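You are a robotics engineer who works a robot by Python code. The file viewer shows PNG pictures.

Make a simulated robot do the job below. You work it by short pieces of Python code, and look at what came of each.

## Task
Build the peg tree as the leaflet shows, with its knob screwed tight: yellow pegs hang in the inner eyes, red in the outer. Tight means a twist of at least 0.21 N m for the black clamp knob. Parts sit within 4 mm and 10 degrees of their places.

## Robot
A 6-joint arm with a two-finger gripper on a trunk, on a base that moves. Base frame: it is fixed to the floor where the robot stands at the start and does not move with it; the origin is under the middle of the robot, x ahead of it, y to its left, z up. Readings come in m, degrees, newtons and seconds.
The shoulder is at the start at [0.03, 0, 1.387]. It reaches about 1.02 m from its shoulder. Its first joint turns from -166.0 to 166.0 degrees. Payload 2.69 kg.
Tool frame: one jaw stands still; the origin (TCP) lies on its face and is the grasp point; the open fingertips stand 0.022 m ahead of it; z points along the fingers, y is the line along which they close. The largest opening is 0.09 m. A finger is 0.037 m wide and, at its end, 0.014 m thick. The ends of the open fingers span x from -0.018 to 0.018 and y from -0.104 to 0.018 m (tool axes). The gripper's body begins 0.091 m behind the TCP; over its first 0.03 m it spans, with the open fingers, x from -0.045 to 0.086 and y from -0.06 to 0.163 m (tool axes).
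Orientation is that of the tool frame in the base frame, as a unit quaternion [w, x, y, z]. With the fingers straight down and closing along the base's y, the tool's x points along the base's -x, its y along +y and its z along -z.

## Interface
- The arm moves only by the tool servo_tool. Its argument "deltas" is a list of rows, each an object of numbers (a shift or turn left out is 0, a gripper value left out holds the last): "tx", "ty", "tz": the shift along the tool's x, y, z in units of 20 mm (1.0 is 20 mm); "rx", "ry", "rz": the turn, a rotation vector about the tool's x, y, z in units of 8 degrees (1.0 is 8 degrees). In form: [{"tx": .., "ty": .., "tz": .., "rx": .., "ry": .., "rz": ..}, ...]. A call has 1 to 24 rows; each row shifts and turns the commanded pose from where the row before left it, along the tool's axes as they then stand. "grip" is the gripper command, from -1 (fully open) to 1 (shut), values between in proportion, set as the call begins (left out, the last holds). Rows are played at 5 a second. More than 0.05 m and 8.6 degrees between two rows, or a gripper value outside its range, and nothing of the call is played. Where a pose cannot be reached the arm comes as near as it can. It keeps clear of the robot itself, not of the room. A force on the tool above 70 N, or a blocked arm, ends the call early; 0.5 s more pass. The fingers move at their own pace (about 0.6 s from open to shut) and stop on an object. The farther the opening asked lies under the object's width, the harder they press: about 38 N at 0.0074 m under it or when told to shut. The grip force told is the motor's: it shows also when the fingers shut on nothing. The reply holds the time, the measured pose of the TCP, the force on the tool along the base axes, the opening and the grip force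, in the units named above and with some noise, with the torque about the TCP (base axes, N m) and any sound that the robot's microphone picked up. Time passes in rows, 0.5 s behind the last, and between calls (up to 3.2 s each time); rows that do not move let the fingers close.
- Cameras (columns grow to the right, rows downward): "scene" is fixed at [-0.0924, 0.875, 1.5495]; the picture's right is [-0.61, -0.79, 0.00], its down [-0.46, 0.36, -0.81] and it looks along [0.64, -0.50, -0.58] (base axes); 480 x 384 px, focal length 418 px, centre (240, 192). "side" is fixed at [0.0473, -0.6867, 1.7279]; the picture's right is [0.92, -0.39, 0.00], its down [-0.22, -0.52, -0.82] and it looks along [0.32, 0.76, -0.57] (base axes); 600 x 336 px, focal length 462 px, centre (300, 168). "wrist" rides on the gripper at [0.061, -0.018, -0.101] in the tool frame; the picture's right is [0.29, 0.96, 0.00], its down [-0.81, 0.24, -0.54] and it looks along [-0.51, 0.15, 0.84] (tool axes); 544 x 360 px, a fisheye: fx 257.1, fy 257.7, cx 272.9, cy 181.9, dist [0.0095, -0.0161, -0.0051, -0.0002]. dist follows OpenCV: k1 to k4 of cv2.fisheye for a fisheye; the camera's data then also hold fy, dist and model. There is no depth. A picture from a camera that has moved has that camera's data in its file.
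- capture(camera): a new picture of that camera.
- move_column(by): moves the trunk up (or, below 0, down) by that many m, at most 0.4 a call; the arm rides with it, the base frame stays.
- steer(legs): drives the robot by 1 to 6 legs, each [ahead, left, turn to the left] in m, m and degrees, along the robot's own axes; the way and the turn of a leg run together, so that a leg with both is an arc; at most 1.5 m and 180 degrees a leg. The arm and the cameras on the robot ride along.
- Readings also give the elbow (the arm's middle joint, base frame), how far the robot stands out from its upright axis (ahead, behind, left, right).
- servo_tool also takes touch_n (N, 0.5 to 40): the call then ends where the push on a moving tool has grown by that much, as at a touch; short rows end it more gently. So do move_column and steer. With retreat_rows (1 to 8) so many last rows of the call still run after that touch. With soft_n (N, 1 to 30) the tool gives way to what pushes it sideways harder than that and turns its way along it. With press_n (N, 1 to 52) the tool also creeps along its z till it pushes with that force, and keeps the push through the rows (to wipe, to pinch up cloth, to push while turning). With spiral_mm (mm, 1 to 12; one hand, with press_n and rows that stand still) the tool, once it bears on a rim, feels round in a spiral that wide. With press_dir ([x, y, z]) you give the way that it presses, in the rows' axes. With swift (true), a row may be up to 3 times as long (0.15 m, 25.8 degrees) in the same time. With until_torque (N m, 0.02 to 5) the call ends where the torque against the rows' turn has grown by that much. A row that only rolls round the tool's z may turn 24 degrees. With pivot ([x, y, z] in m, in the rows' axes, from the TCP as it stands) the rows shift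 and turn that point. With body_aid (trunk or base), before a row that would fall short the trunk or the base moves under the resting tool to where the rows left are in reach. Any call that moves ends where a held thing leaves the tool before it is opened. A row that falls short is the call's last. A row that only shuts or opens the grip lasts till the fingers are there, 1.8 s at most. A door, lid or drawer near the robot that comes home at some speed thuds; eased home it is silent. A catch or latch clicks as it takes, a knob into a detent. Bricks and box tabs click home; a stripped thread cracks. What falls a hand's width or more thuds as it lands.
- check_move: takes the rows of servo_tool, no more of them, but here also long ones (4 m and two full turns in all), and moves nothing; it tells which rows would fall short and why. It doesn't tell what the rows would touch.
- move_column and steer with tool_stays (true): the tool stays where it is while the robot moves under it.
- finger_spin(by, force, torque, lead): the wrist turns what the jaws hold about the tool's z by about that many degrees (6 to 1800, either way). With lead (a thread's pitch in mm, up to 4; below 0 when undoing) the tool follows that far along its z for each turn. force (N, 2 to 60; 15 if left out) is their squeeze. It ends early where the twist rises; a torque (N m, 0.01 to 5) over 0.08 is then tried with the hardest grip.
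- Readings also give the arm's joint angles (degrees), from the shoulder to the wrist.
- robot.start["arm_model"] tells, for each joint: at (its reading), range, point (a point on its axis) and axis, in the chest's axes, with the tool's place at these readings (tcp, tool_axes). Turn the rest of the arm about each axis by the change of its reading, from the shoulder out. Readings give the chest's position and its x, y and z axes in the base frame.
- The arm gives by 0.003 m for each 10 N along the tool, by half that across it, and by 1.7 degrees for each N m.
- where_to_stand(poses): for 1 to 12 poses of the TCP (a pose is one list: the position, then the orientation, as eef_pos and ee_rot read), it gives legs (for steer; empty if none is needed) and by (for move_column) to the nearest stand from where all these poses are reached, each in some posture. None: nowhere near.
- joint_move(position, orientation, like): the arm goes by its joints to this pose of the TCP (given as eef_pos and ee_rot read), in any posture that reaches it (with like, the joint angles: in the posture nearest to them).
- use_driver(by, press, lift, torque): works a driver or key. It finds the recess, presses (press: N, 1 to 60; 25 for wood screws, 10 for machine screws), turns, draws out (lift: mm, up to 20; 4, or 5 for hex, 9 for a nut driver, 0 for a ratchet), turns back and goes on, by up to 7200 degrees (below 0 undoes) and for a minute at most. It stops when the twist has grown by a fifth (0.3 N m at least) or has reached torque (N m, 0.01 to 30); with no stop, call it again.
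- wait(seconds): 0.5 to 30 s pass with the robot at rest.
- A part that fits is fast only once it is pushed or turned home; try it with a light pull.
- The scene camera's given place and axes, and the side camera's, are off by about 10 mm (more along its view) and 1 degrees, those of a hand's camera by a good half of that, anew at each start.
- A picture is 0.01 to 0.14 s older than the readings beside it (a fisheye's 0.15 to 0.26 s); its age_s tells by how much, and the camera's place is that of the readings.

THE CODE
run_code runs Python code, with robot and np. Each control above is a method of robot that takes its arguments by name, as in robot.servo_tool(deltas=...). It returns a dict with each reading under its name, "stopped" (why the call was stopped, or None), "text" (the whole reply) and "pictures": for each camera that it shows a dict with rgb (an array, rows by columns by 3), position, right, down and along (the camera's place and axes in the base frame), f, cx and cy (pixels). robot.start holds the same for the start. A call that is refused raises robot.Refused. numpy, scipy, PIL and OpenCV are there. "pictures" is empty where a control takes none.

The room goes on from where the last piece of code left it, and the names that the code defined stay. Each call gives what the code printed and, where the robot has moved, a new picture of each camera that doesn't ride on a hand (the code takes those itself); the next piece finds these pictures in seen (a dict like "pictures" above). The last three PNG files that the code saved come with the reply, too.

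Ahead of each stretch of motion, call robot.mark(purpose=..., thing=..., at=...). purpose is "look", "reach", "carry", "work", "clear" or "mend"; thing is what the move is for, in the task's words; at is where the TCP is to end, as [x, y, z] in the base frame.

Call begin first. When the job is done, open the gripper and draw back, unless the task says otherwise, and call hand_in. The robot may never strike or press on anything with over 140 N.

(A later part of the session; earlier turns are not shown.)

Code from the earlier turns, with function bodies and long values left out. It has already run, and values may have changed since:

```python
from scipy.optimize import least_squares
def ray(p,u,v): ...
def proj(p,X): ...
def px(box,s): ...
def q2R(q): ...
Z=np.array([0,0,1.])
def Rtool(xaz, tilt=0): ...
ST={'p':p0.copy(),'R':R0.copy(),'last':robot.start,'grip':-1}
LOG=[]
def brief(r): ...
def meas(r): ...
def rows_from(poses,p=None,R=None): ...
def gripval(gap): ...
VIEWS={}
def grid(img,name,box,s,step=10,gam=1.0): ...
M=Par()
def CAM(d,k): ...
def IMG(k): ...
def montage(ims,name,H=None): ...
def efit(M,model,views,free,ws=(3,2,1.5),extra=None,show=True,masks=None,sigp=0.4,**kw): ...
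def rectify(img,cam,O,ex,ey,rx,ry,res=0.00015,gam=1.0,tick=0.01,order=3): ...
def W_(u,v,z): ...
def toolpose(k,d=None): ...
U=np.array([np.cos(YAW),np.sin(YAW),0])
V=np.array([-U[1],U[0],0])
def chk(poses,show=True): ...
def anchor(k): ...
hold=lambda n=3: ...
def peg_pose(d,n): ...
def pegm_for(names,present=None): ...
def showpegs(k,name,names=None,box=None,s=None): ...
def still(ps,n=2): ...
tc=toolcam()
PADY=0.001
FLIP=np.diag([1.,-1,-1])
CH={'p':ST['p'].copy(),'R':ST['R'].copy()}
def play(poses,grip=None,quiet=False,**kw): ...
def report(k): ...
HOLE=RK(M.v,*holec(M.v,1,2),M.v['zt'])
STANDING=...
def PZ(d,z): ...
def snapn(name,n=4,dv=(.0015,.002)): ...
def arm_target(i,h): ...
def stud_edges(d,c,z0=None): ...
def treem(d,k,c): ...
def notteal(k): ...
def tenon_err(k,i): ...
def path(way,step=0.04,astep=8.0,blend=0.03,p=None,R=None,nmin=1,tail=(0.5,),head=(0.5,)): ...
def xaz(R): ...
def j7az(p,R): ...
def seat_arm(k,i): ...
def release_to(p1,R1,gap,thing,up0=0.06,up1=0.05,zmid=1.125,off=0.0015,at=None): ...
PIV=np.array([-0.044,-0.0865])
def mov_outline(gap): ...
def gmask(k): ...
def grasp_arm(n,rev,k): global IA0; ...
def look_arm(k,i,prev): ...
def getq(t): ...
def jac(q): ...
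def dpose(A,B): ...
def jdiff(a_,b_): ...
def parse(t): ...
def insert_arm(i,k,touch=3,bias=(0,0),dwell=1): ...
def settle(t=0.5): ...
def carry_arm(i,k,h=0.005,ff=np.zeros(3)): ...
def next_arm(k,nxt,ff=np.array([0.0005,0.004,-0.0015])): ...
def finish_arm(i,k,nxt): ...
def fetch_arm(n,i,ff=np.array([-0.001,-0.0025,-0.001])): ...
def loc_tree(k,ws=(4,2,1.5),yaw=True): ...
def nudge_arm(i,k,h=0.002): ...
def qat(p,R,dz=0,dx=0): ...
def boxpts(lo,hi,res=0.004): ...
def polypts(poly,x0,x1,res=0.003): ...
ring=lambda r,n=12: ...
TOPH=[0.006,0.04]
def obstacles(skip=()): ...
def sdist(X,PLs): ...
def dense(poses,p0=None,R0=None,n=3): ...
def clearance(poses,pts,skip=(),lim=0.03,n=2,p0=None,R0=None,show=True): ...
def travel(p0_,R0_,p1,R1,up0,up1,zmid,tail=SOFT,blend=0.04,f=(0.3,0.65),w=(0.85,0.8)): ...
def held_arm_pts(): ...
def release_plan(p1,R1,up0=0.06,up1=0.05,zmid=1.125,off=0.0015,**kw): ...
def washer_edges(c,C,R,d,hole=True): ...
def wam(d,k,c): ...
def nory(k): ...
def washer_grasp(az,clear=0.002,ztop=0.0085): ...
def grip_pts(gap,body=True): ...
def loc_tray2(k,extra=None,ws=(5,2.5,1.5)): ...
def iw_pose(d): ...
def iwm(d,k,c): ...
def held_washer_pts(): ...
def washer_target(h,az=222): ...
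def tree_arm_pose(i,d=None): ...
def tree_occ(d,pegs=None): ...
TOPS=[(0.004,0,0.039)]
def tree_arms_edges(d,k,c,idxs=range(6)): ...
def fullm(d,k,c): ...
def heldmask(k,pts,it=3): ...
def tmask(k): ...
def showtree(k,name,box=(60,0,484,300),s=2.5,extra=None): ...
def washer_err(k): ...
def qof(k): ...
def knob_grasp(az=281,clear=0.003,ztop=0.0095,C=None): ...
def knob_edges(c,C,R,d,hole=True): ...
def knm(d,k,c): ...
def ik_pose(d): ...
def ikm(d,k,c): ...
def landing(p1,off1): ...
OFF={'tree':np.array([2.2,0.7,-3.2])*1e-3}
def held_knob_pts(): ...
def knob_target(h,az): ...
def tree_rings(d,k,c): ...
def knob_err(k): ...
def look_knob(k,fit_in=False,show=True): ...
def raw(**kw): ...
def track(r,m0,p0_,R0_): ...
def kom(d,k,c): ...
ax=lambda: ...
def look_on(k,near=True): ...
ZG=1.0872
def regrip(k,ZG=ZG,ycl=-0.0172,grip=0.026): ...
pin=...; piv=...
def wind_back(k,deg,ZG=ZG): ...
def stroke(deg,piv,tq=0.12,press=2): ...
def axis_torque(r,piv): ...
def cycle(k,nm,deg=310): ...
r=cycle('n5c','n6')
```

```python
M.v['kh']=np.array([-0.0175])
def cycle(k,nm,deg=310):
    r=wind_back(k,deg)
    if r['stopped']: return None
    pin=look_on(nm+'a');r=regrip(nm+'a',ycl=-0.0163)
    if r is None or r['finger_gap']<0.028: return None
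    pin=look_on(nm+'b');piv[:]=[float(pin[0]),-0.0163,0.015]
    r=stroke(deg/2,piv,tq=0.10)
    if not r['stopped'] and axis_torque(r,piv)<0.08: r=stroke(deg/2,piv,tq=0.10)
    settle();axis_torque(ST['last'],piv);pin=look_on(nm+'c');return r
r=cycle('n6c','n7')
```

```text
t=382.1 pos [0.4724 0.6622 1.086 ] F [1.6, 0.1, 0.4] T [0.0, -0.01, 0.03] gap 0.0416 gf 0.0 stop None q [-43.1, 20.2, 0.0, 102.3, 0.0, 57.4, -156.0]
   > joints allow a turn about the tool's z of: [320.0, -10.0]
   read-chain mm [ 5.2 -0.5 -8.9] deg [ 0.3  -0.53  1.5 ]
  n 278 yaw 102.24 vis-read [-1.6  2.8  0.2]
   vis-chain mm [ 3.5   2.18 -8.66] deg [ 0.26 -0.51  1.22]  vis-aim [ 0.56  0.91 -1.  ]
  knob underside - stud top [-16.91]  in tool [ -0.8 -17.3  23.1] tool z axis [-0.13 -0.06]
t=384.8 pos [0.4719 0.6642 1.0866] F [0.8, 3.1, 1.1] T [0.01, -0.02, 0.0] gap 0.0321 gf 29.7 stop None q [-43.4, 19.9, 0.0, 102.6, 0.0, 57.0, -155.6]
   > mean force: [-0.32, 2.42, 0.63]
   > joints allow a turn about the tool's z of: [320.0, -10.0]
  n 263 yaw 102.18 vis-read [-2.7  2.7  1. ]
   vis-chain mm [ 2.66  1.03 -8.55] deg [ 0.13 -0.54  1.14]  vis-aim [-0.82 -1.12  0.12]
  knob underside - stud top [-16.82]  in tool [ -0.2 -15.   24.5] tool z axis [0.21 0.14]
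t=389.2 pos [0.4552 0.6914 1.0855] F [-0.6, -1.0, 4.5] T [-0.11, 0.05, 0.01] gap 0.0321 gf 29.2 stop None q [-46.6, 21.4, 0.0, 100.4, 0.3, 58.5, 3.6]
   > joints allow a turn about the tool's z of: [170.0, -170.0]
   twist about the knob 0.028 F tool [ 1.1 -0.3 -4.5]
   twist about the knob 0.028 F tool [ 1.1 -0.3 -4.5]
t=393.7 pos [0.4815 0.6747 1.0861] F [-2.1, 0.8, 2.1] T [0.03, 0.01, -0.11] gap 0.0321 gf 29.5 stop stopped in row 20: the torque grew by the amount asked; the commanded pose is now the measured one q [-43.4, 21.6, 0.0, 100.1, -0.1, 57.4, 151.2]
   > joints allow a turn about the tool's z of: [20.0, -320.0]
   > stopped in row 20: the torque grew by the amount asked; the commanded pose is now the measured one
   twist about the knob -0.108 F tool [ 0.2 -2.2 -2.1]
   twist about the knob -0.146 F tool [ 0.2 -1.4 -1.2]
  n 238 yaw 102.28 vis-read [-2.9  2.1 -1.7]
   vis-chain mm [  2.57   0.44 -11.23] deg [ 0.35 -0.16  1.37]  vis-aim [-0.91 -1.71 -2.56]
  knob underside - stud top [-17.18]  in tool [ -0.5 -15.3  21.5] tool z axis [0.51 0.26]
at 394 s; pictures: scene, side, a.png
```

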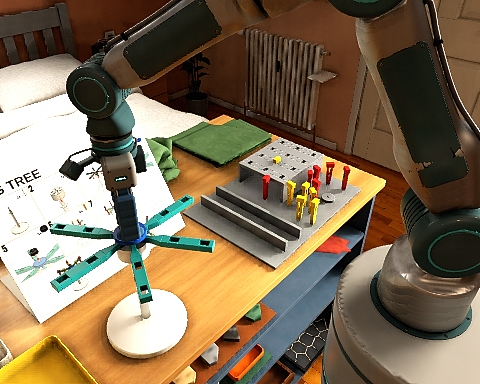

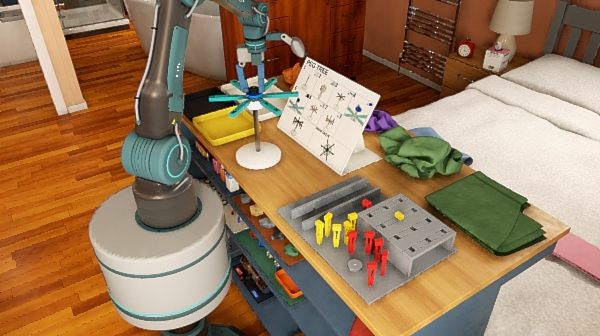

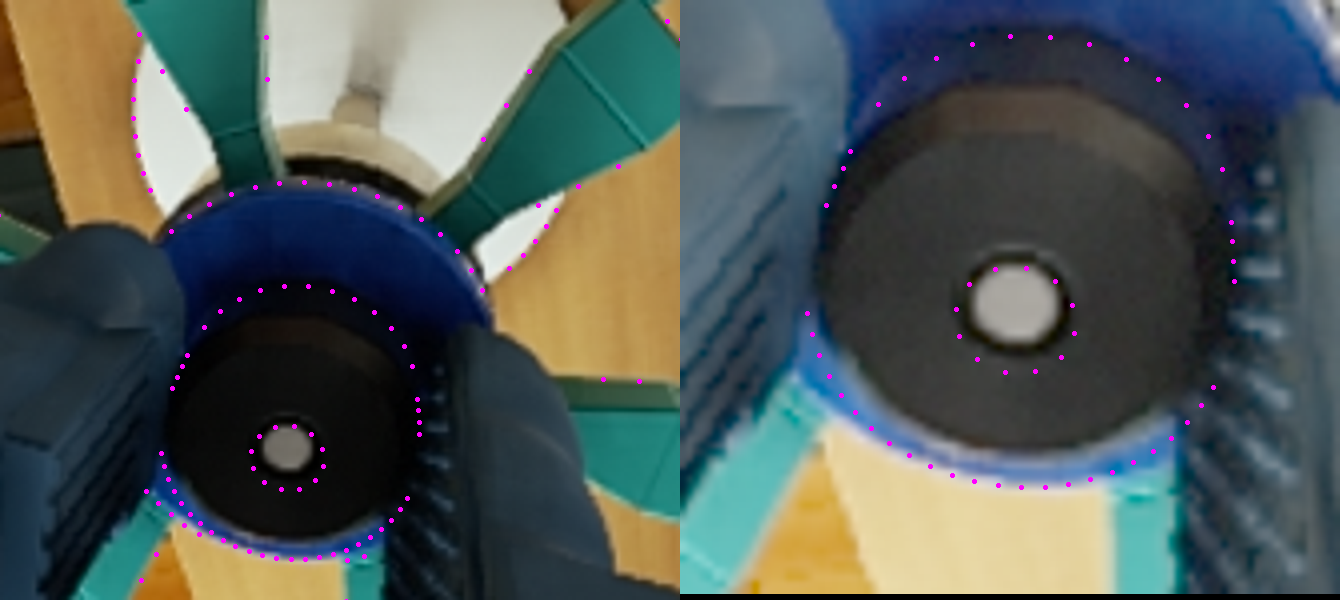

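```python
def twist(n=3):
    ts=[]
    for _ in range(n):
        r=settle();R=q2R(r['ee_rot']);F=np.array(parse(r['text']).get('mean force',r['contact_force']));ts.append((np.array(r['wrist_torque'])-np.cross(R@piv,F))[2])
    print('  twist samples',np.round(ts,3));return float(np.mean(ts))
t0_=twist(1);t0_=0.5*(t0_-0.127)
r=raw(deltas=[dict(rz=0.7/8)]*22,pivot=piv,press_n=4,until_torque=float(0.29-t0_));axis_torque(r,piv);t1_=twist(2)
v=snapn('n8',6,(.003,.0015));v['held']=[held_knob_pts()*[1.15,1,1]];v['on_tree']={}
F=efit(M,fullm,['n8'],['dv_n8','pyaw'],ws=(6,3,1.5),masks=tmask,thr=5,show=False);print('yaw',np.degrees(M.v['pyaw']),'tool az',xaz(toolpose('n8')[1]),xaz(toolpose('n7c')[1]));showtree('n8','/tmp/a.png')
```

```text
twist samples [-0.091]
t=399.4 pos [0.4807 0.6712 1.0863] F [-1.3, 0.5, 2.8] T [-0.04, 0.03, 0.24] gap 0.0321 gf 29.4 stop None q [-43.4, 21.2, 0.0, 100.8, -0.3, 57.2, 165.6]
   > joints allow a turn about the tool's z of: [0.0, -330.0]
   twist about the knob 0.236 F tool [-0.2 -1.4 -2.8]
  twist samples [0.16  0.114]
yaw 102.09350934863619 tool az 58.06993906624817 72.57743226230284
/tmp/a.png box (60, 0, 484, 300) s 2.5
at 400 s; pictures: scene, side, a.png
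```

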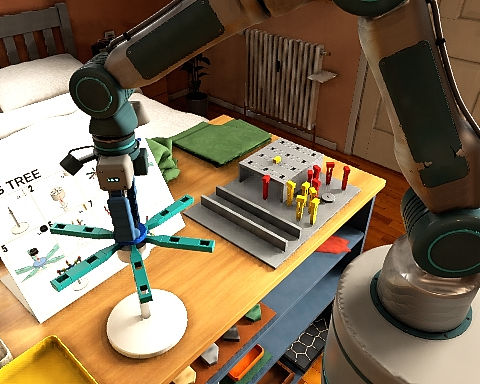

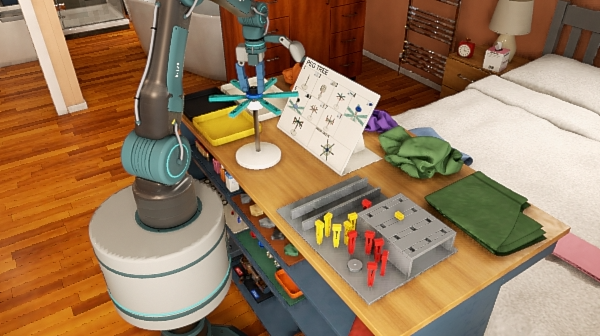

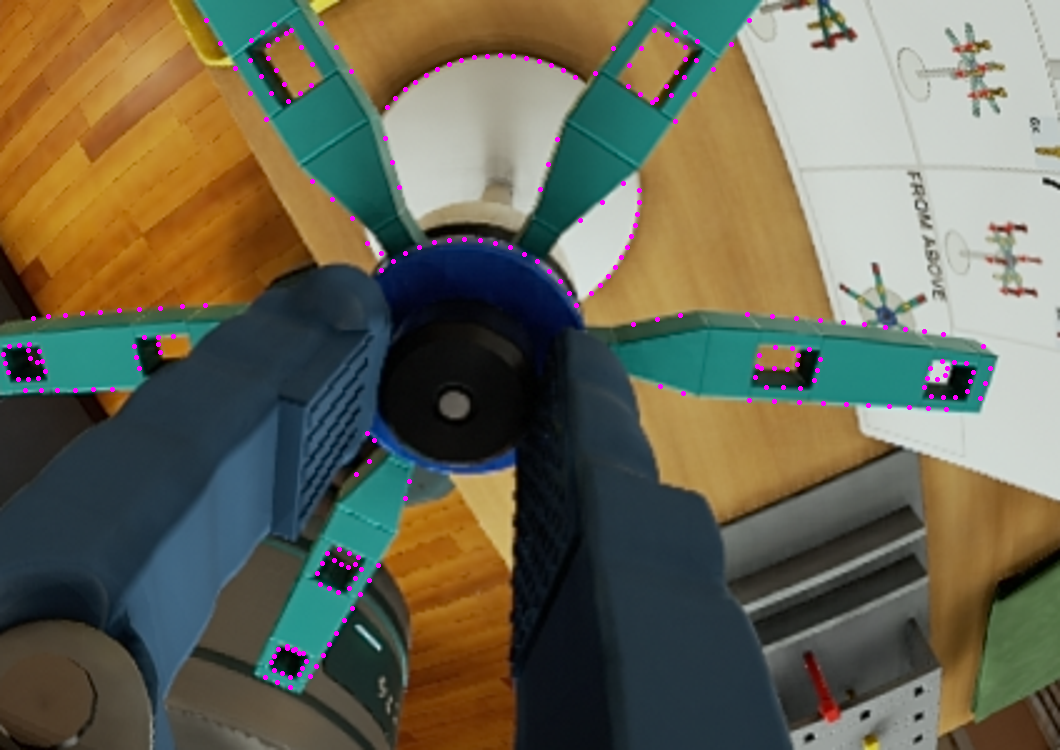

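```python
M.v['kh']=np.array([-0.019])
r=wind_back('n8',60,ZG=1.0865)
pin=look_on('n9a');r=regrip('n9a',ZG=1.0862,ycl=-0.0163,grip=0.02)
M.v['kh']=np.array([-0.019]);pin=look_on('n9b');piv[:]=[float(pin[0]),-0.016,0.015];t0_=twist(2)
if r and r['finger_gap']>0.028:
    r=raw(deltas=[dict(rz=1.3/8)]*24,pivot=piv,press_n=5,until_torque=float(0.31-t0_));axis_torque(r,piv);t1_=twist(1)
    v=snapn('n9',6,(.003,.0015));v['held']=[held_knob_pts()*[1.15,1,1]];v['on_tree']={}
    F=efit(M,fullm,['n9'],['dv_n9','pyaw'],ws=(6,3,1.5),masks=tmask,thr=5,show=False);print('yaw',np.degrees(M.v['pyaw']),'tool az',xaz(toolpose('n9')[1]),xaz(toolpose('n9b')[1]));showtree('n9','/tmp/a.png')
```

```text
t=403.3 pos [0.4825 0.6868 1.0851] F [0.2, -0.7, 0.3] T [0.04, 0.02, 0.0] gap 0.0423 gf 0.1 stop None q [-44.1, 23.1, 0.0, 97.7, 0.3, 58.9, 106.5]
   > joints allow a turn about the tool's z of: [60.0, -280.0]
   read-chain mm [  3.8  -2.  -12.8] deg [ 0.62 -0.33  0.97]
  n 282 yaw 102.02 vis-read [-3.7  1.4 -0.5]
   vis-chain mm [  1.68  -0.25 -12.71] deg [ 0.53 -0.36  0.86]  vis-aim [ 0.28 -0.87 -1.35]
  knob underside - stud top [-20.37]  in tool [  0.7 -17.9  25.5] tool z axis [-0.05  0.22]
t=405.8 pos [0.4812 0.6868 1.0866] F [-2.4, -1.7, 0.5] T [0.01, -0.02, 0.03] gap 0.0314 gf 38.0 stop None q [-44.3, 22.8, 0.0, 98.1, 0.2, 58.6, 106.8]
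   > mean force: [-1.34, 0.07, 0.32]
   > joints allow a turn about the tool's z of: [60.0, -280.0]
  n 263 yaw 102.1 vis-read [-3.2  1.5 -0.7]
   vis-chain mm [  1.53  -0.04 -13.33] deg [ 0.76 -0.35  1.01]  vis-aim [-0.14  0.25 -0.61]
  knob underside - stud top [-21.09]  in tool [ -0.1 -15.7  26.9] tool z axis [0.15 0.27]
  twist samples [ 0.048 -0.026]
t=410.7 pos [0.4815 0.6841 1.0867] F [-2.4, -2.6, 1.7] T [-0.04, -0.07, -0.11] gap 0.0314 gf 38.0 stop stopped in row 7: the torque grew by the amount asked; the commanded pose is now the measured one q [-44.1, 22.8, 0.0, 98.1, 0.2, 58.8, 114.5]
   > joints allow a turn about the tool's z of: [50.0, -280.0]
   > stopped in row 7: the torque grew by the amount asked; the commanded pose is now the measured one
   twist about the knob -0.136 F tool [-1.6 -3.1 -1.7]
  twist samples [-0.083]
yaw 102.08190809594295 tool az 109.86157835792139 117.67343270857124
/tmp/a.png box (60, 0, 484, 300) s 2.5
at 411 s; pictures: scene, side, a.png
```

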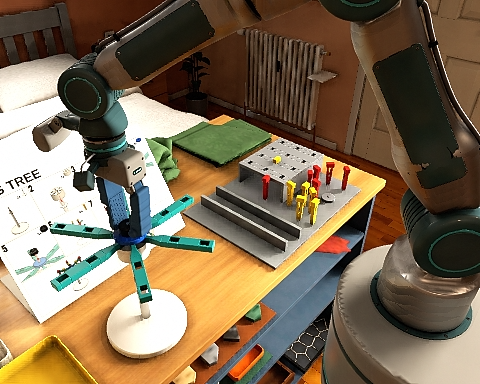

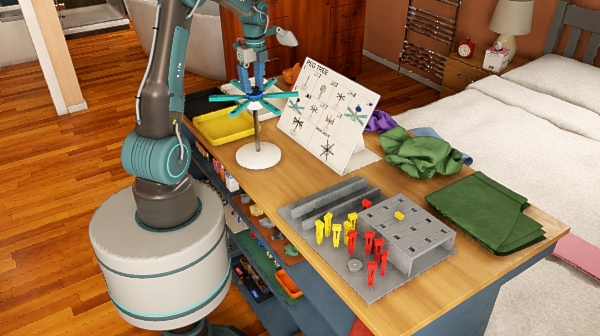

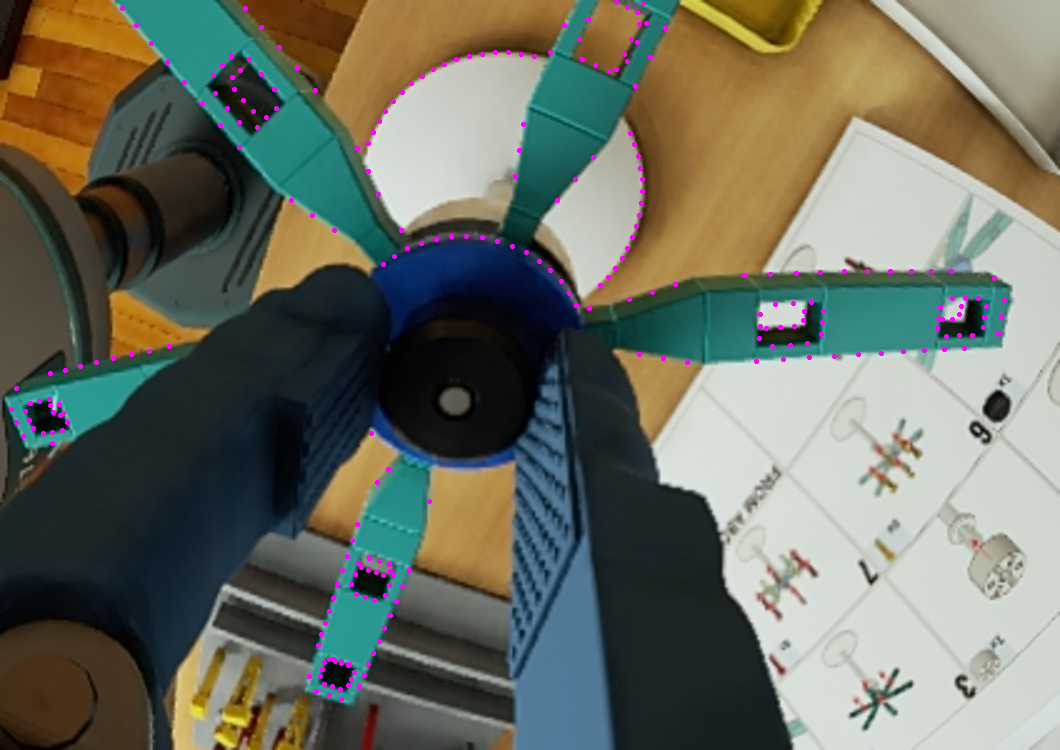

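```python
r=raw(deltas=[dict(rz=0.6/8)]*9,pivot=piv,press_n=4,until_torque=0.46);axis_torque(r,piv);t1_=twist(1)
v=snapn('n10',6,(.003,.0015));v['held']=[held_knob_pts()*[1.15,1,1]];v['on_tree']={}
F=efit(M,fullm,['n10'],['dv_n10','pyaw'],ws=(6,3,1.5),masks=tmask,thr=5,show=False);print('yaw',np.degrees(M.v['pyaw']),'tool az',xaz(toolpose('n10')[1]));report('n10')
ims=[]
for k in ('n9b','n9','n10'):
    ims.append(rectify(IMG(k),CAM(M.v,k),PZ(M.v,1.0765),[1,0,0],[0,1,0],(-0.022,0.022),(-0.022,0.022),res=0.0001,gam=0.4,tick=None))
montage(ims,'/tmp/a.png')
```

```text
t=414.5 pos [0.4822 0.6831 1.0867] F [-0.3, -1.0, 6.1] T [0.0, 0.04, 0.36] gap 0.0314 gf 37.5 stop None q [-44.0, 22.7, 0.0, 98.3, 0.1, 58.6, 119.0]
   > joints allow a turn about the tool's z of: [50.0, -290.0]
   twist about the knob 0.346 F tool [-0.9 -0.5 -6.1]
  twist samples [0.264]
yaw 102.03956403385253 tool az 105.16062744775805
   vis-chain mm [  1.76   0.7  -13.48] deg [ 0.72 -0.4   0.77]  vis-aim [ 0.09  0.99 -0.75]
at 415 s; pictures: scene, side, a.png
```

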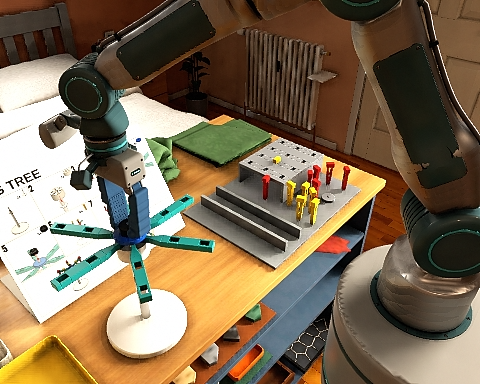

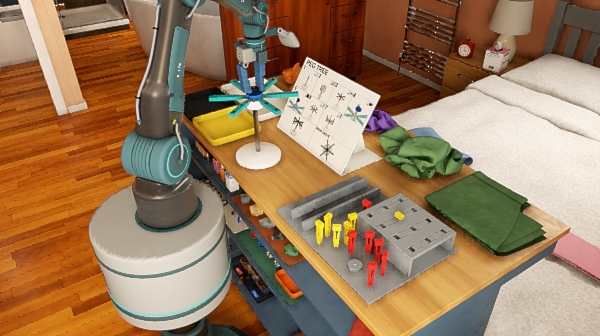

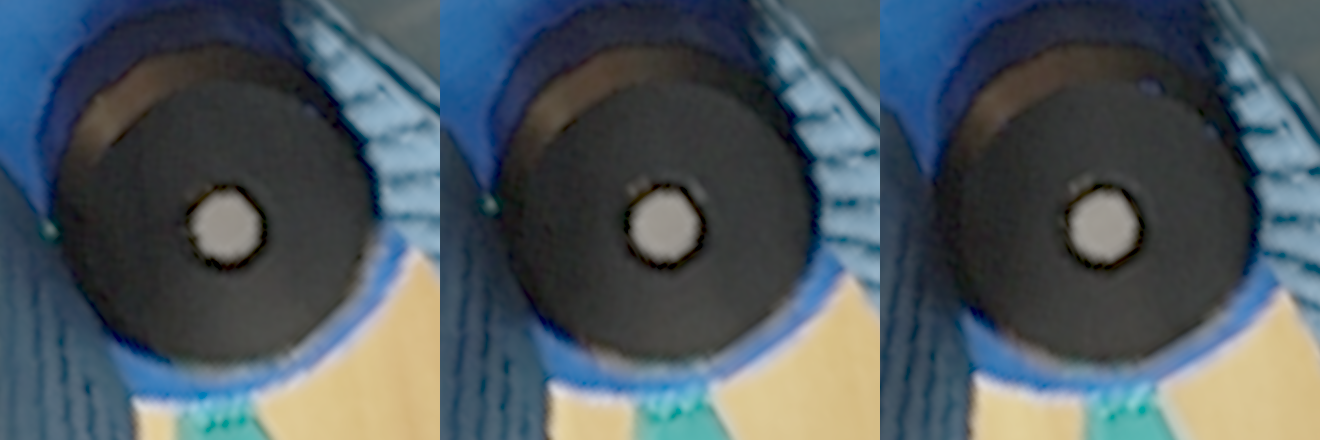

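```python
print(FLIP,M.v['ih'],M.v['pg'],M.v['ps'],M.v['eye'],PIV,M.v['hole'],M.v['th'],M.v['zt'],HOLE)
print([(k,VIEWS[k]['gap']) for k in VIEWS if k.startswith(('p','h','t'))])
ims=[]
for k,box in (('wp',(100,80,200,220)),('np',(140,90,240,230)),('a1p',(160,95,260,235)),('ns1',(200,110,300,250))):
    ims.append(grid(IMG(k),'/tmp/t.png',box,4,gam=0.55))
montage(ims,'/tmp/t.png')
```

```text
[[ 1.  0.  0.]
 [ 0. -1.  0.]
 [ 0.  0. -1.]] [-0.0003 -0.0056  0.0038  0.0306  0.0032 -0.0255] [0.0231 0.0133 0.013  0.0802] [0.0158 0.0092 0.012  0.006 ] [0.061  0.1152 0.0173 0.0111] [-0.044  -0.0865] [0.0113 0.0172] [0.0102 0.0075] 0.878677155320279 [0.6909 0.1104 0.8787]
[('t1', 0.0446), ('p1', 0.0446), ('p2b', 0.0176), ('p3', 0.0176), ('p4', 0.0127), ('p5', 0.0127), ('p6', 0.0127), ('p7', 0.0127), ('p8', 0.0127), ('h1', 0.0603), ('h2', 0.0609), ('h3', 0.0603), ('h4', 0.0558), ('h5', 0.0558)]
at 415 s; pictures: t.png
```

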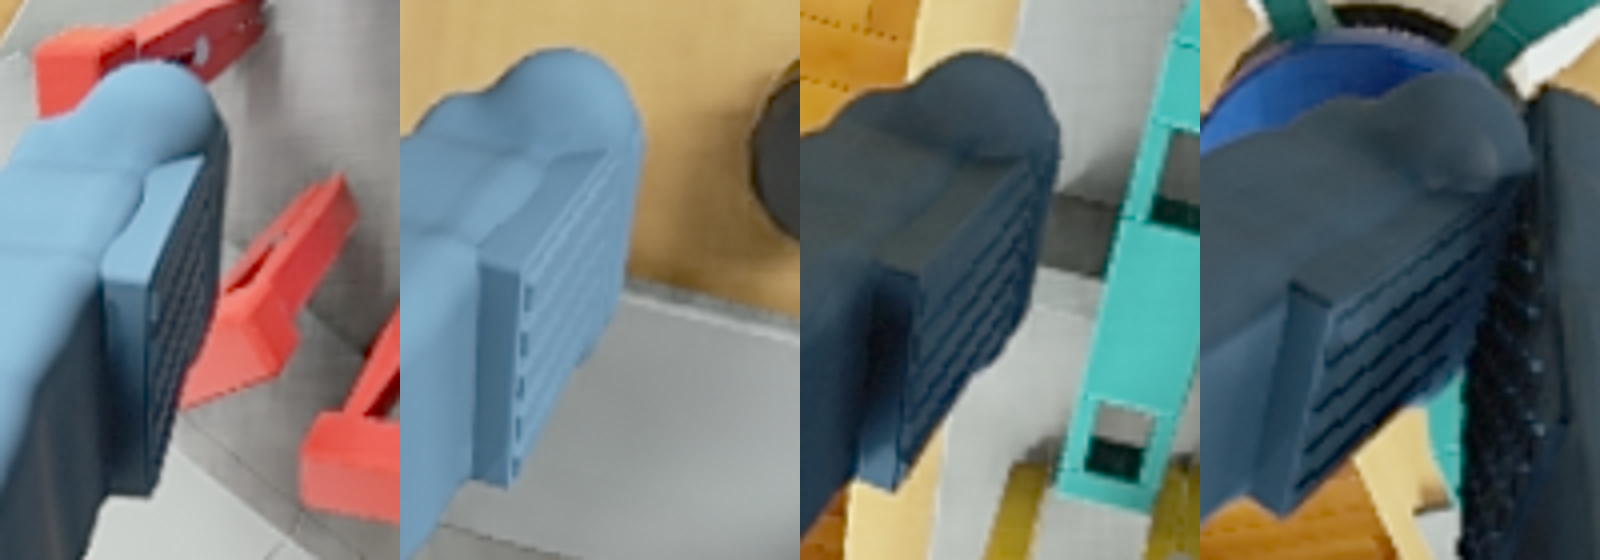

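```python
obs={'wp':((100,80),(152,282),(150,497),(205,155),(163,122,62),[(229,200),(222,290)]),'np':((140,90),(120,270),(115,487),(210,150),(170,120,70),[(240,200),(228,290)]),'a1p':((160,95),(118,278),(95,490),(228,158),(188,122,70),[(250,220),(232,310)]),'ns1':((200,110),(132,307),(82,517),(305,185),(265,140,68),[])}
for k,(o0,n_,f_,t_,ball,sil) in obs.items():
    f=px(o0,4);a,b=f(*n_),f(*f_)
    o=least_squares(lambda x:np.r_[proj(tc,[x[0],x[1],x[2]])-a,proj(tc,[-x[0],x[1],x[2]])-b],[0.015,-0.03,-0.02]);w=o.x[0]
    d=ray(tc,*f(*t_));T=tc['position']+d*(w-tc['position'][0])/d[0]
    d=ray(tc,*f(*ball[:2]));out=[]
    for xb in (0.012,0.016,0.02):
        s_=(xb-tc['position'][0])/d[0];out.append(np.round(np.r_[tc['position']+d*s_,s_*ball[2]/4/257]*1000,1))
    print(k,VIEWS[k]['gap'],'root',np.round(o.x*1000,1),np.round(o.fun,1),'tip corner',np.round(T*1000,1),'ball',out)
```

```text
wp 0.0629 root [ 13.1 -55.9 -28.2] [-0.5 -0.   0.6 -0. ] tip corner [ 13.1 -63.8   2.9] ball [array([ 12. , -74.6,  13. ,   8.6]), array([ 16. , -70.1,   3.3,   7.9]), array([ 20. , -65.6,  -6.3,   7.2])]
np 0.04 root [ 13.2 -42.2 -27.7] [ 1.1  0.1 -1.2 -0. ] tip corner [ 13.2 -42.4   3.1] ball [array([ 12. , -50.2,  12.3,   9.1]), array([ 16. , -47.7,   2.7,   8.4]), array([ 20. , -45.1,  -6.9,   7.7])]
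a1p 0.0273 root [ 13.  -34.6 -28.9] [ 0.   0.  -0.1 -0. ] tip corner [ 13.  -30.1   2.4] ball [array([ 12. , -37.1,  12.5,   9. ]), array([ 16. , -35.6,   2.9,   8.3]), array([ 20. , -34.1,  -6.7,   7.5])]
ns1 0.0002 root [ 13.  -17.4 -36.2] [-0.1 -0.   0.2  0. ] tip corner [13.  -1.6 -4.9] ball [array([12. , -6.1,  6.7,  8.3]), array([16. , -7.1, -2.4,  7.6]), array([ 20. ,  -8. , -11.6,   7. ])]
at 415 s; pictures: none, as the robot has not moved
```

```python
def jaw_pts(gap):
    a=np.arcsin((gap-0.0425)/0.101)-np.arcsin((0.04-0.0425)/0.101);c,s=np.cos(a),np.sin(a);rot=lambda P:(P-PIV)@np.array([[c,s],[-s,c]])+PIV
    th=np.radians(np.arange(-10,191,20));tip=np.c_[-0.0488+0.0095*np.cos(th),0.008+0.0095*np.sin(th)]
    body=np.array([(-0.0405,0.004),(-0.0405,-0.029),(-0.047,-0.029),(-0.04,-0.08),(-0.064,-0.083),(-0.064,-0.005),(-0.058,0.008)])
    return np.vstack([polypts(rot(tip),-0.024,0.024),polypts(rot(body),-0.0185,0.0185)])
print(np.round(mov_outline(0.04)*1000,1));print('inner y at gaps',[round(jaw_pts(g)[:,1].max()*1000,1) for g in (0.0,0.013,0.022,0.04)])
def grip_pts(gap,body=True):
    fx=np.array([(0.001,-0.09),(0.001,0.022),(0.011,0.022),(0.016,0.008),(0.016,-0.032),(0.0225,-0.033),(0.0225,-0.09)])
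    P_=[polypts(fx,-0.018,0.018),jaw_pts(gap)]
    if body: P_.append(boxpts((-0.045,-0.06,-0.125),(0.086,0.163,-0.091),0.015))
    return np.vstack(P_)
POPEN=0.021;Z0=0.002
def peg_grasp(n,flip,clear=0.0025,z0=Z0):
    p,R=peg_pose(M.v,n);Rt=Rtool(xaz(R)+180*flip);return p-Rt@[0,PADY-clear-0.00665,z0],Rt
GP=grip_pts(POPEN,False);O=obstacles();CL={}
for n in STANDING:
    for fl in (0,1):
        pg,Rg=peg_grasp(n,fl);res={}
        for h in (0,0.008,0.016,0.03):
            X=GP@Rg.T+pg+h*Z
            for k in STANDING+['rack']:
                if k!=n: res[k]=min(res.get(k,1),sdist(X,O[k]).min())
        CL[n,fl]=res;c_=np.array(ST['last']['chest position']);mid=np.degrees(np.arctan2(pg[1]-c_[1],pg[0]-c_[0]-0.026))+180
        print(n,fl,'xaz %.0f J7 %.0f'%(xaz(Rg)%360,mid-j7az(pg,Rg)),[(k,round(float(v)*1000,1)) for k,v in sorted(res.items(),key=lambda x:x[1]) if v<0.02])
for i in range(6):
    p,R=tree_arm_pose(i)
    for j in (0,1):
        q=p+R[:,0]*M.v['eye'][j];mid=np.degrees(np.arctan2(q[1]-c_[1],q[0]-c_[0]-0.026))+180
        print('eye',i,j,np.round(q,3),'J7 out/in',[round(mid-j7az(q,Rtool(xaz(R)+180*f))) for f in (0,1)])
```

```text
[[-62.4 -84.3]
 [-63.7   1.7]
 [-59.3  23.3]
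 [-53.4  27.2]
 [-45.2  17.3]
 [-40.8  -6. ]
 [-39.3 -33.9]
 [-38.8 -80.9]]
inner y at gaps [np.float64(-1.3), np.float64(-13.8), np.float64(-22.3), np.float64(-39.4)]
r1 0 xaz 331 J7 171 [('r2', 1.0)]
r1 1 xaz 151 J7 -8 [('r2', 6.0)]
r2 0 xaz 51 J7 96 [('r3', 6.4), ('r1', 10.9)]
r2 1 xaz 231 J7 -84 [('rack', 10.4), ('r3', 15.2), ('r1', 16.1)]
r3 0 xaz 349 J7 162 [('r4', -6.0), ('rack', -2.4), ('r2', 9.3), ('r5', 18.9)]
r3 1 xaz 169 J7 -16 [('r4', -1.3), ('r2', -0.2), ('rack', 4.4)]
r4 0 xaz 318 J7 -164 [('rack', -3.7), ('r3', -1.9), ('r5', 11.2), ('y4', 19.6)]
r4 1 xaz 138 J7 18 [('r3', -6.3), ('rack', 1.0), ('r5', 7.9)]
r5 0 xaz 1 J7 152 [('y4', -5.3), ('y3', -2.4), ('r4', 8.3), ('y5', 14.8)]
r5 1 xaz 181 J7 -26 [('y4', -0.4), ('r4', 4.0), ('y3', 4.9), ('r3', 17.0)]
y4 0 xaz 102 J7 57 [('y3', -6.1), ('y5', -1.6), ('r5', 1.0), ('y1', 18.9)]
y4 1 xaz 282 J7 -124 [('y5', -5.4), ('y3', -4.8), ('r5', 7.0), ('rack', 14.5), ('r4', 18.5)]
y3 0 xaz 336 J7 -179 [('y4', -3.3), ('y2', -1.2), ('r5', 6.2), ('y1', 10.2), ('y5', 15.5)]
y3 1 xaz 156 J7 3 [('y4', 2.0), ('r5', 2.1), ('y2', 7.9), ('y1', 12.0)]
y1 0 xaz 107 J7 54 [('y2', 1.5), ('y3', 7.2)]
y1 1 xaz 287 J7 -128 [('y2', -5.2), ('y3', 3.2), ('y4', 19.4)]
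y2 0 xaz 31 J7 133 [('y1', 4.8), ('y3', 8.2)]
y2 1 xaz 211 J7 -46 [('y3', -1.4), ('y4', 8.0), ('y1', 9.9), ('y5', 15.9)]
y5 0 xaz 359 J7 164 [('rack', 3.0), ('y4', 5.1)]
y5 1 xaz 179 J7 -14 [('y4', -2.7), ('rack', 0.0), ('r5', 14.5), ('y3', 19.0)]
r6 0 xaz 110 J7 59 [('rack', -4.8), ('y5', 14.5)]
r6 1 xaz 290 J7 -122 [('rack', -3.6)]
eye 0 0 [0.447 0.76  1.052] J7 out/in [130, -50]
eye 0 1 [0.436 0.813 1.051] J7 out/in [134, -46]
eye 1 0 [0.387 0.706 1.052] J7 out/in [71, -109]
eye 1 1 [0.336 0.723 1.051] J7 out/in [78, -102]
eye 2 0 [0.405 0.627 1.052] J7 out/in [3, -177]
eye 2 1 [0.365 0.59  1.051] J7 out/in [4, -176]
eye 3 0 [0.481 0.602 1.052] J7 out/in [-65, 115]
eye 3 1 [0.493 0.549 1.051] J7 out/in [-71, 109]
eye 4 0 [0.541 0.656 1.052] J7 out/in [-124, 56]
eye 4 1 [0.593 0.64  1.051] J7 out/in [-129, 51]
eye 5 0 [0.524 0.735 1.052] J7 out/in [-177, 3]
eye 5 1 [0.564 0.771 1.051] J7 out/in [-177, 3]
at 415 s; pictures: none, as the robot has not moved
```

```python
def jaw_pts(gap,zmin=-1):
    a=np.arcsin((gap-0.0425)/0.101)-np.arcsin((0.04-0.0425)/0.101);c,s=np.cos(a),np.sin(a);rot=lambda P:(P-PIV)@np.array([[c,s],[-s,c]])+PIV
    r_=0.009;cen=rot(np.array([[-0.0392-r_,0.0075]]))[0];th=np.radians(np.arange(0,360,20));out=[]
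    for x,rr in [(x,r_) for x in np.linspace(-0.0145,0.0145,11)]+[(sg*(0.0145+r_*np.sin(t)),r_*np.cos(t)) for sg in (-1,1) for t in np.radians([20,40,60,80])]:
        out.append(np.c_[np.full(len(th),x),cen[0]+rr*np.cos(th),cen[1]+rr*np.sin(th)])
    body=np.array([(-0.0415,0.004),(-0.0415,-0.029),(-0.047,-0.029),(-0.04,-0.08),(-0.064,-0.083),(-0.064,-0.007),(-0.058,0.004)])
    P_=np.vstack(out+[polypts(rot(body),-0.018,0.018)]);return P_[P_[:,2]>zmin]
def boxd(X,p,R,lo,hi):
    L=(X-p)@R;q=np.maximum(np.asarray(lo)-L,L-np.asarray(hi));return np.linalg.norm(np.maximum(q,0),axis=1)+np.minimum(q.max(1),0)
def pegd(X,n):
    p,R=peg_pose(M.v,n);return min(boxd(X,p,R,(-0.01155,-0.00665,-0.013),(0.01155,0.00665,0)).min(),boxd(X,p,R,(-0.008,-0.0046,-0.08),(0.008,0.0046,-0.013)).min())
def rackd(X): return boxd(X,W_(0,0,0),np.array([U,V,Z]).T,(0,0,0),(M.v['L'][0],M.v['L'][1],M.v['zt']-M.v['zm'])).min()
HW={0:0.00665,1:0.01155}
def peg_grasp(n,mode,sx=0,clear=0.0022,z0=Z0):
    """mode 0,2: across the thickness; 1,3: across the head's length"""
    p,R=peg_pose(M.v,n);Rt=Rtool(xaz(R)+90*mode);return p-Rt@[sx,PADY-clear-HW[mode%2],z0],Rt
popen=lambda mode:2*HW[mode%2]+0.005
CL={};SX=np.arange(-0.009,0.0091,0.003)
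for n in STANDING:
    for mode in range(4):
        G=grip_pts(popen(mode),False);G=G[G[:,2]>-0.015]
        for sx in SX:
            pg,Rg=peg_grasp(n,mode,sx);X=np.vstack([G@Rg.T+pg+h*Z for h in (0,0.006,0.012)])
            res={k:pegd(X,k) for k in STANDING if k!=n and np.linalg.norm(peg_pose(M.v,k)[0]-pg)<0.09};res['rack']=rackd(X)
            mid=np.degrees(np.arctan2(pg[1]-c_[1],pg[0]-c_[0]-0.026))+180;CL[n,mode,round(sx*1000)]=(res,mid-j7az(pg,Rg))
def best_for(n,present,jlim=166):
    out=[]
    for (m,mode,sx),(res,j7) in CL.items():
        if m!=n or abs(j7)>jlim: continue
        cl=min([(v,k) for k,v in res.items() if k in present or k=='rack']);out.append((min(cl[0],0.008)-abs(sx)*0.00012-0.0008*(mode%2),cl[0],cl[1],mode,sx,j7))
    return sorted(out,reverse=True)
pres=list(STANDING)
for n in pres: print(n,[('%.1f'%(o[1]*1000),o[2],'m%d'%o[3],o[4],round(o[5])) for o in best_for(n,pres)[:3]])
import itertools
def best_order(names,pres0):
    best=None;cache={}
    for od in itertools.permutations(names):
        pres=set(pres0);sc=[];pl=[]
        for n in od:
            key=(n,frozenset(pres))
            if key not in cache: cache[key]=best_for(n,pres)[0]
            o=cache[key];sc.append(o[0]);pl.append((n,)+o[1:]);pres.remove(n)
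        s_=(round(min(sc),4),sum(sc))
        if best is None or s_>best[0]: best=(s_,pl)
    return best
for names,pr in (([n for n in pres if n[0]=='y'],pres),([n for n in pres if n[0]=='r'],[n for n in pres if n[0]=='r'])):
    b=best_order(names,pr);print(b[0]);[print('  ',o[0],'%.1f'%(o[1]*1000),o[2],'mode',o[3],'sx',o[4],'J7',round(o[5])) for o in b[1]]
```

```text
r1 [('8.4', 'r2', 'm2', 0, -8), ('11.0', 'r2', 'm2', -3, -8), ('13.8', 'r2', 'm2', -6, -8)]
r2 [('15.5', 'r3', 'm2', 0, -84), ('11.2', 'r3', 'm0', 0, 96), ('14.6', 'r1', 'm2', -3, -84)]
r3 [('1.3', 'rack', 'm1', 9, 73), ('0.2', 'rack', 'm1', 3, 73), ('-1.0', 'r4', 'm2', 0, -16)]
r4 [('3.3', 'rack', 'm0', 9, -163), ('1.7', 'rack', 'm0', 6, -164), ('0.2', 'rack', 'm0', 3, -164)]
r5 [('2.6', 'r4', 'm1', -3, 64), ('-0.1', 'y4', 'm2', 0, -26), ('0.5', 'r4', 'm1', 0, 64)]
y4 [('-2.4', 'r5', 'm3', 0, 145), ('-2.6', 'y5', 'm3', -3, 146), ('-3.0', 'r5', 'm3', 3, 145)]
y3 [('6.5', 'y2', 'm2', -6, 3), ('6.5', 'y2', 'm2', -9, 3), ('4.4', 'y4', 'm2', -3, 3)]
y1 [('9.2', 'y3', 'm3', 9, 141), ('6.9', 'y3', 'm3', 6, 141), ('4.6', 'y3', 'm3', 3, 141)]
y2 [('8.2', 'y1', 'm0', 0, 133), ('10.8', 'y3', 'm0', -3, 133), ('13.3', 'y3', 'm0', -6, 133)]
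y5 [('3.9', 'rack', 'm0', 0, 164), ('2.2', 'y4', 'm0', 3, 164), ('1.6', 'rack', 'm0', -3, 164)]
r6 [('4.2', 'rack', 'm2', 9, -122), ('1.3', 'rack', 'm2', 6, -122), ('1.2', 'rack', 'm0', -9, 59)]
(np.float64(0.0039), np.float64(0.034422945504137506))
   y2 8.2 y1 mode 0 sx 0 J7 133
   y1 9.8 y3 mode 0 sx 0 J7 54
   y3 10.3 y4 mode 2 sx -9 J7 3
   y5 3.9 rack mode 0 sx 0 J7 164
   y4 10.0 r5 mode 2 sx 3 J7 -124
(np.float64(0.0022), np.float64(0.0367454584665574))
   r1 8.4 r2 mode 2 sx 0 J7 -8
   r2 15.5 r3 mode 2 sx 0 J7 -84
   r4 3.3 rack mode 0 sx 9 J7 -163
   r3 7.7 rack mode 2 sx -3 J7 -16
   r5 46.7 rack mode 2 sx 0 J7 -26
   r6 4.2 rack mode 2 sx 9 J7 -122
at 415 s; pictures: none, as the robot has not moved
```

```python
def play(poses,grip=None,quiet=False,**kw):
    r=None
    nch=int(np.ceil(len(poses)/24));sz=int(np.ceil(len(poses)/nch))
    for i in range(0,len(poses),sz):
        ch=poses[i:i+sz];a=dict(deltas=rows_from(ch),**kw)
        if grip is not None: a['grip']=grip;ST['grip']=grip
        p0_,R0_=ST['p'],ST['R'];m0=meas(ST['last'])
        r=robot.servo_tool(**a);ST['last']=r;LOG.append(r['text']);m1=meas(r)
        if r['stopped'] and 'lies on the row' in r['stopped']:
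            D=dense(ch,p0_,R0_,10);x=p0_+m1[0]-m0[0];ST['p'],ST['R']=D[int(np.argmin([np.linalg.norm(q[0]-x) for q in D]))]
        elif 'press_n' in kw and 'soft_n' not in kw and not r['stopped']:
            z_=ch[-1][1][:,2];ST['p']=ch[-1][0]+z_*((p0_+m1[0]-m0[0]-ch[-1][0])@z_);ST['R']=ch[-1][1]
        elif r['stopped'] or 'soft_n' in kw or 'out of reach' in r['text']:
            ST['p']=p0_+m1[0]-m0[0];ST['R']=m1[1]@m0[1].T@R0_
        else: ST['p'],ST['R']=ch[-1]
        CH['p']=CH['p']+CH['R']@R0_.T@(ST['p']-p0_);CH['R']=CH['R']@R0_.T@ST['R']
        if r['stopped'] or 'out of reach' in r['text']: break
    if not quiet: brief(r)
    return r
def brief(r):
    print('t=%.1f'%r['time_s'],'pos',np.array(r['eef_pos']),'F',r['contact_force'],'T',r['wrist_torque'],'gap',r['finger_gap'],'gf',r['grip_force'],'stop',(r['stopped'] or 'None')[:70],'J7',r.get('joint angles')[-1])
    known=('time_s','eef_pos','ee_rot','contact_force','wrist_torque','finger_gap','grip_force','joint angles','elbow','trunk travel','robot x','stands out','chest ','joints allow','stopped in row')
    for l in r['text'].split('\n'):
        if not l.startswith(known): print('   >',l)
TOPS[:]=[(0.0287,0.012,0.0197),(0.0172,0.02,0.038)];TOPH[:]=[0.030,0.041]
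for i in range(6): M.add('ta%d'%i,M.v['ta%d'%i]*[1,1,1,1,0.6,1],[.0003,.0003,.0004,.012,.012,.007])
M.add('pyaw',M.v['pyaw'],0.01);ks=['n8','n9','n10']
F=efit(M,fullm,ks,['dv_'+k for k in ks]+['pyaw','wz']+['ta%d'%i for i in range(6)],ws=(3,1.5),masks=tmask,thr=5,show=False)
for i in range(6): print(i,np.round(M.v['ta%d'%i]*[1e3,1e3,1e3,57.3,57.3,57.3],2))
print(M.v['wz'],np.degrees(M.v['pyaw']))
def offs(k): return toolpose(k)[0]-CH['p']
def look_peg(k,n,refit=True,show='/tmp/b.png'):
    snapn(k,5,(.002,.003));loc_tray2(k,None,ws=(6,3,1.5))
    if refit:
        old=M.v[n].copy();M.add(n,old,[.0008,.0008,.04]);F=efit(M,pegm_for([n]),[k],[n],ws=(3,1.5),masks=gmask,thr=5,show=False);print('  ',n,'moved',np.round((M.v[n]-old)*[1e3,1e3,57.3],2),'n',int(F[k][2].sum()))
    pt,Rt=toolpose(k);p,R=peg_pose(M.v,n);pin=Rt.T@(p-pt);print('   head top in tool',np.round(pin*1000,1),'yaw',np.round((xaz(R)-xaz(Rt)+45)%90-45,1))
    if show: showpegs(k,show,box=(110,20,430,300),s=3)
    return pin
def go_peg(k,n,mode,sx,gap0,off=0.0015,up0=0.045,hover=0.034,thing='',off1=None,**gk):
    anchor(k);pg,Rg=peg_grasp(n,mode,sx,**gk);p1=pg+hover*Z
    ff=np.zeros(3) if off1 is None else landing(p1,off1)
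    a_,b_=release_plan(p1-ff,Rg,up0=up0,up1=0.04,zmid=1.13,off=off);b_=still(b_,1)
    res=clearance(b_[3:],grip_pts(max(gap0,popen(mode))),p0=b_[2][0],R0=b_[2][1],lim=0.015)
    if not chk(a_+b_,False) or min(v[0] for v in res.values())<0.006: return None
    robot.mark(purpose='clear',thing=thing,at=[float(x) for x in ST['p']+up0*Z]);play(a_[:1]+a_+b_[:2],grip=gripval(gap0),quiet=True)
    robot.mark(purpose='reach',thing={'y':'yellow peg','r':'red peg'}[n[0]],at=[float(x) for x in pg])
    r=play(b_[2:],grip=gripval(popen(mode)) if abs(popen(mode)-gap0)>0.003 else None);settle()
    pin=look_peg(n+'p',n);OFF['tray']=offs(n+'p');return pin
OFF['tree']=offs('n10')
pin=go_peg('n10','y2',0,-0.002,0.041,off=0.003,up0=0.04,hover=0.04,thing='black clamp knob')
```

```text
0 [-0.27 -0.18  0.06  0.31 -0.62  0.24]
1 [-0.28  0.08  0.17  0.38 -0.16 -0.03]
2 [ 0.23  0.32  0.51  0.36 -0.22  0.02]
3 [ 0.26 -0.11  0.25  0.18 -0.36 -0.01]
4 [ 0.06 -0.11 -0.15  0.28 -0.64 -0.43]
5 [-0.18 -0.46 -0.51  0.31 -0.86 -0.71]
[0.0002 0.0001 0.0194] 102.0151935897279
  clear: 
t=422.1 pos [0.5134 0.1835 0.9225] F [-0.6, -0.2, -0.3] T [-0.01, -0.01, -0.03] gap 0.0176 gf 0.1 stop None J7 132.9
  loc y2p n 316 inl 263 dv [ 1.3  0.7 -0.2 -0.1  2.   1.9]
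   vis-chain mm [  7.33   2.24 -25.25] deg [0.96 0.03 0.28]  vis-aim [-2.51 -0.34 -7.01]
   y2 moved [-0.33 -0.16  1.89] n 17
   head top in tool [ 0.  -6.6 35. ] yaw 2.4
/tmp/b.png box (110, 20, 430, 300) s 3
at 423 s; pictures: scene, side, b.png
```

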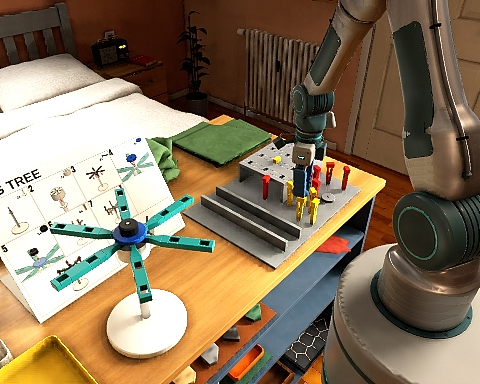

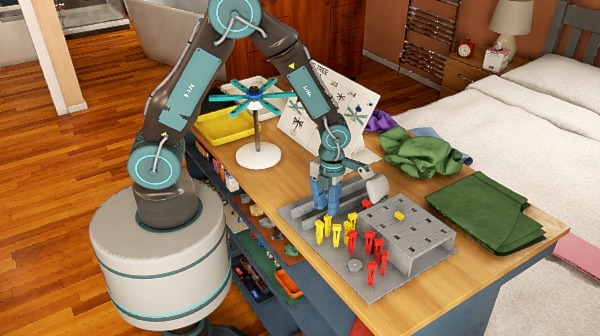

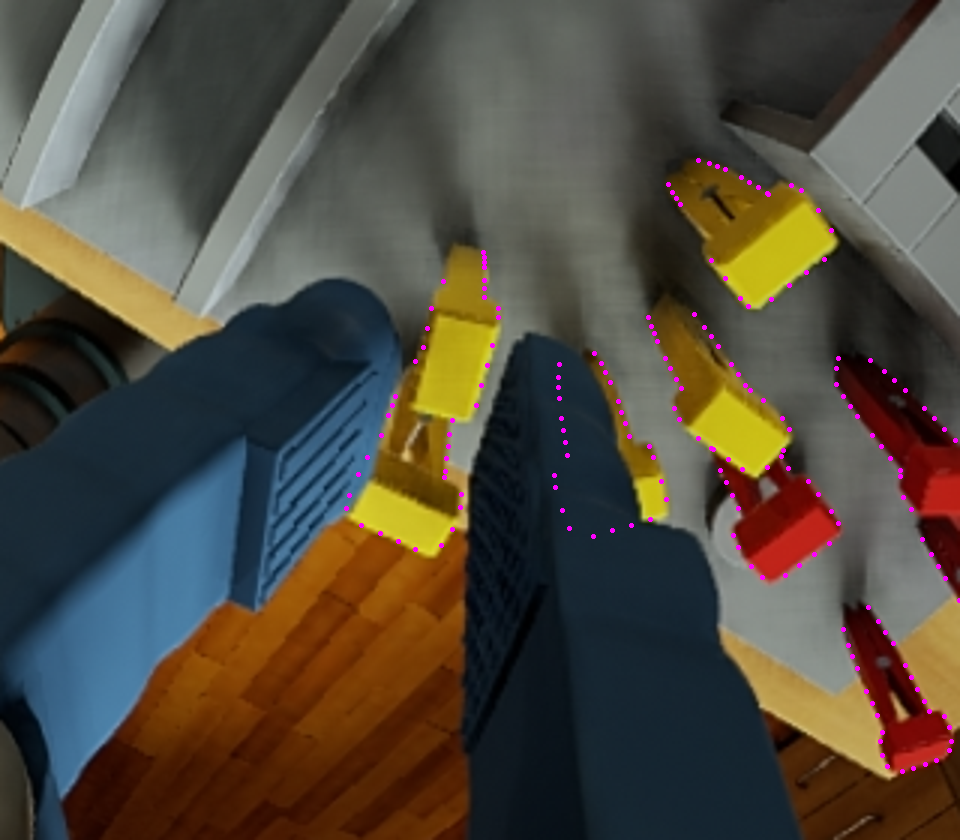

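```python
def descend(k,n,mode,sx,**gk):
    anchor(k);pg,Rg=peg_grasp(n,mode,sx,**gk);p_=ST['p'].copy()
    ps=path([(np.r_[pg[:2],max(p_[2]-0.008,pg[2]+0.023)],Rg)],step=0.004,astep=2,nmin=2);ps+=path([(pg,Rg)],step=0.0045,p=ps[-1][0],R=Rg)
    r=play(ps,touch_n=2.5);settle();pin=look_peg(n+'d',n,refit=False);return r,pin
r,pin=descend('y2p','y2',0,-0.002)
```

```text
t=425.2 pos [0.5155 0.1834 0.8906] F [1.3, -0.7, 0.5] T [-0.05, -0.02, 0.01] gap 0.0176 gf 0.0 stop None J7 131.4
  loc y2d n 281 inl 235 dv [ 1.2  0.6 -1.2  0.1  1.9  0.9]
   vis-chain mm [  8.11   2.91 -24.89] deg [0.84 0.07 0.18]  vis-aim [0.79 0.1  0.36]
   head top in tool [-2.7 -8.2  2.4] yaw 0.1
/tmp/b.png box (110, 20, 430, 300) s 3
at 426 s; pictures: scene, side, b.png
```

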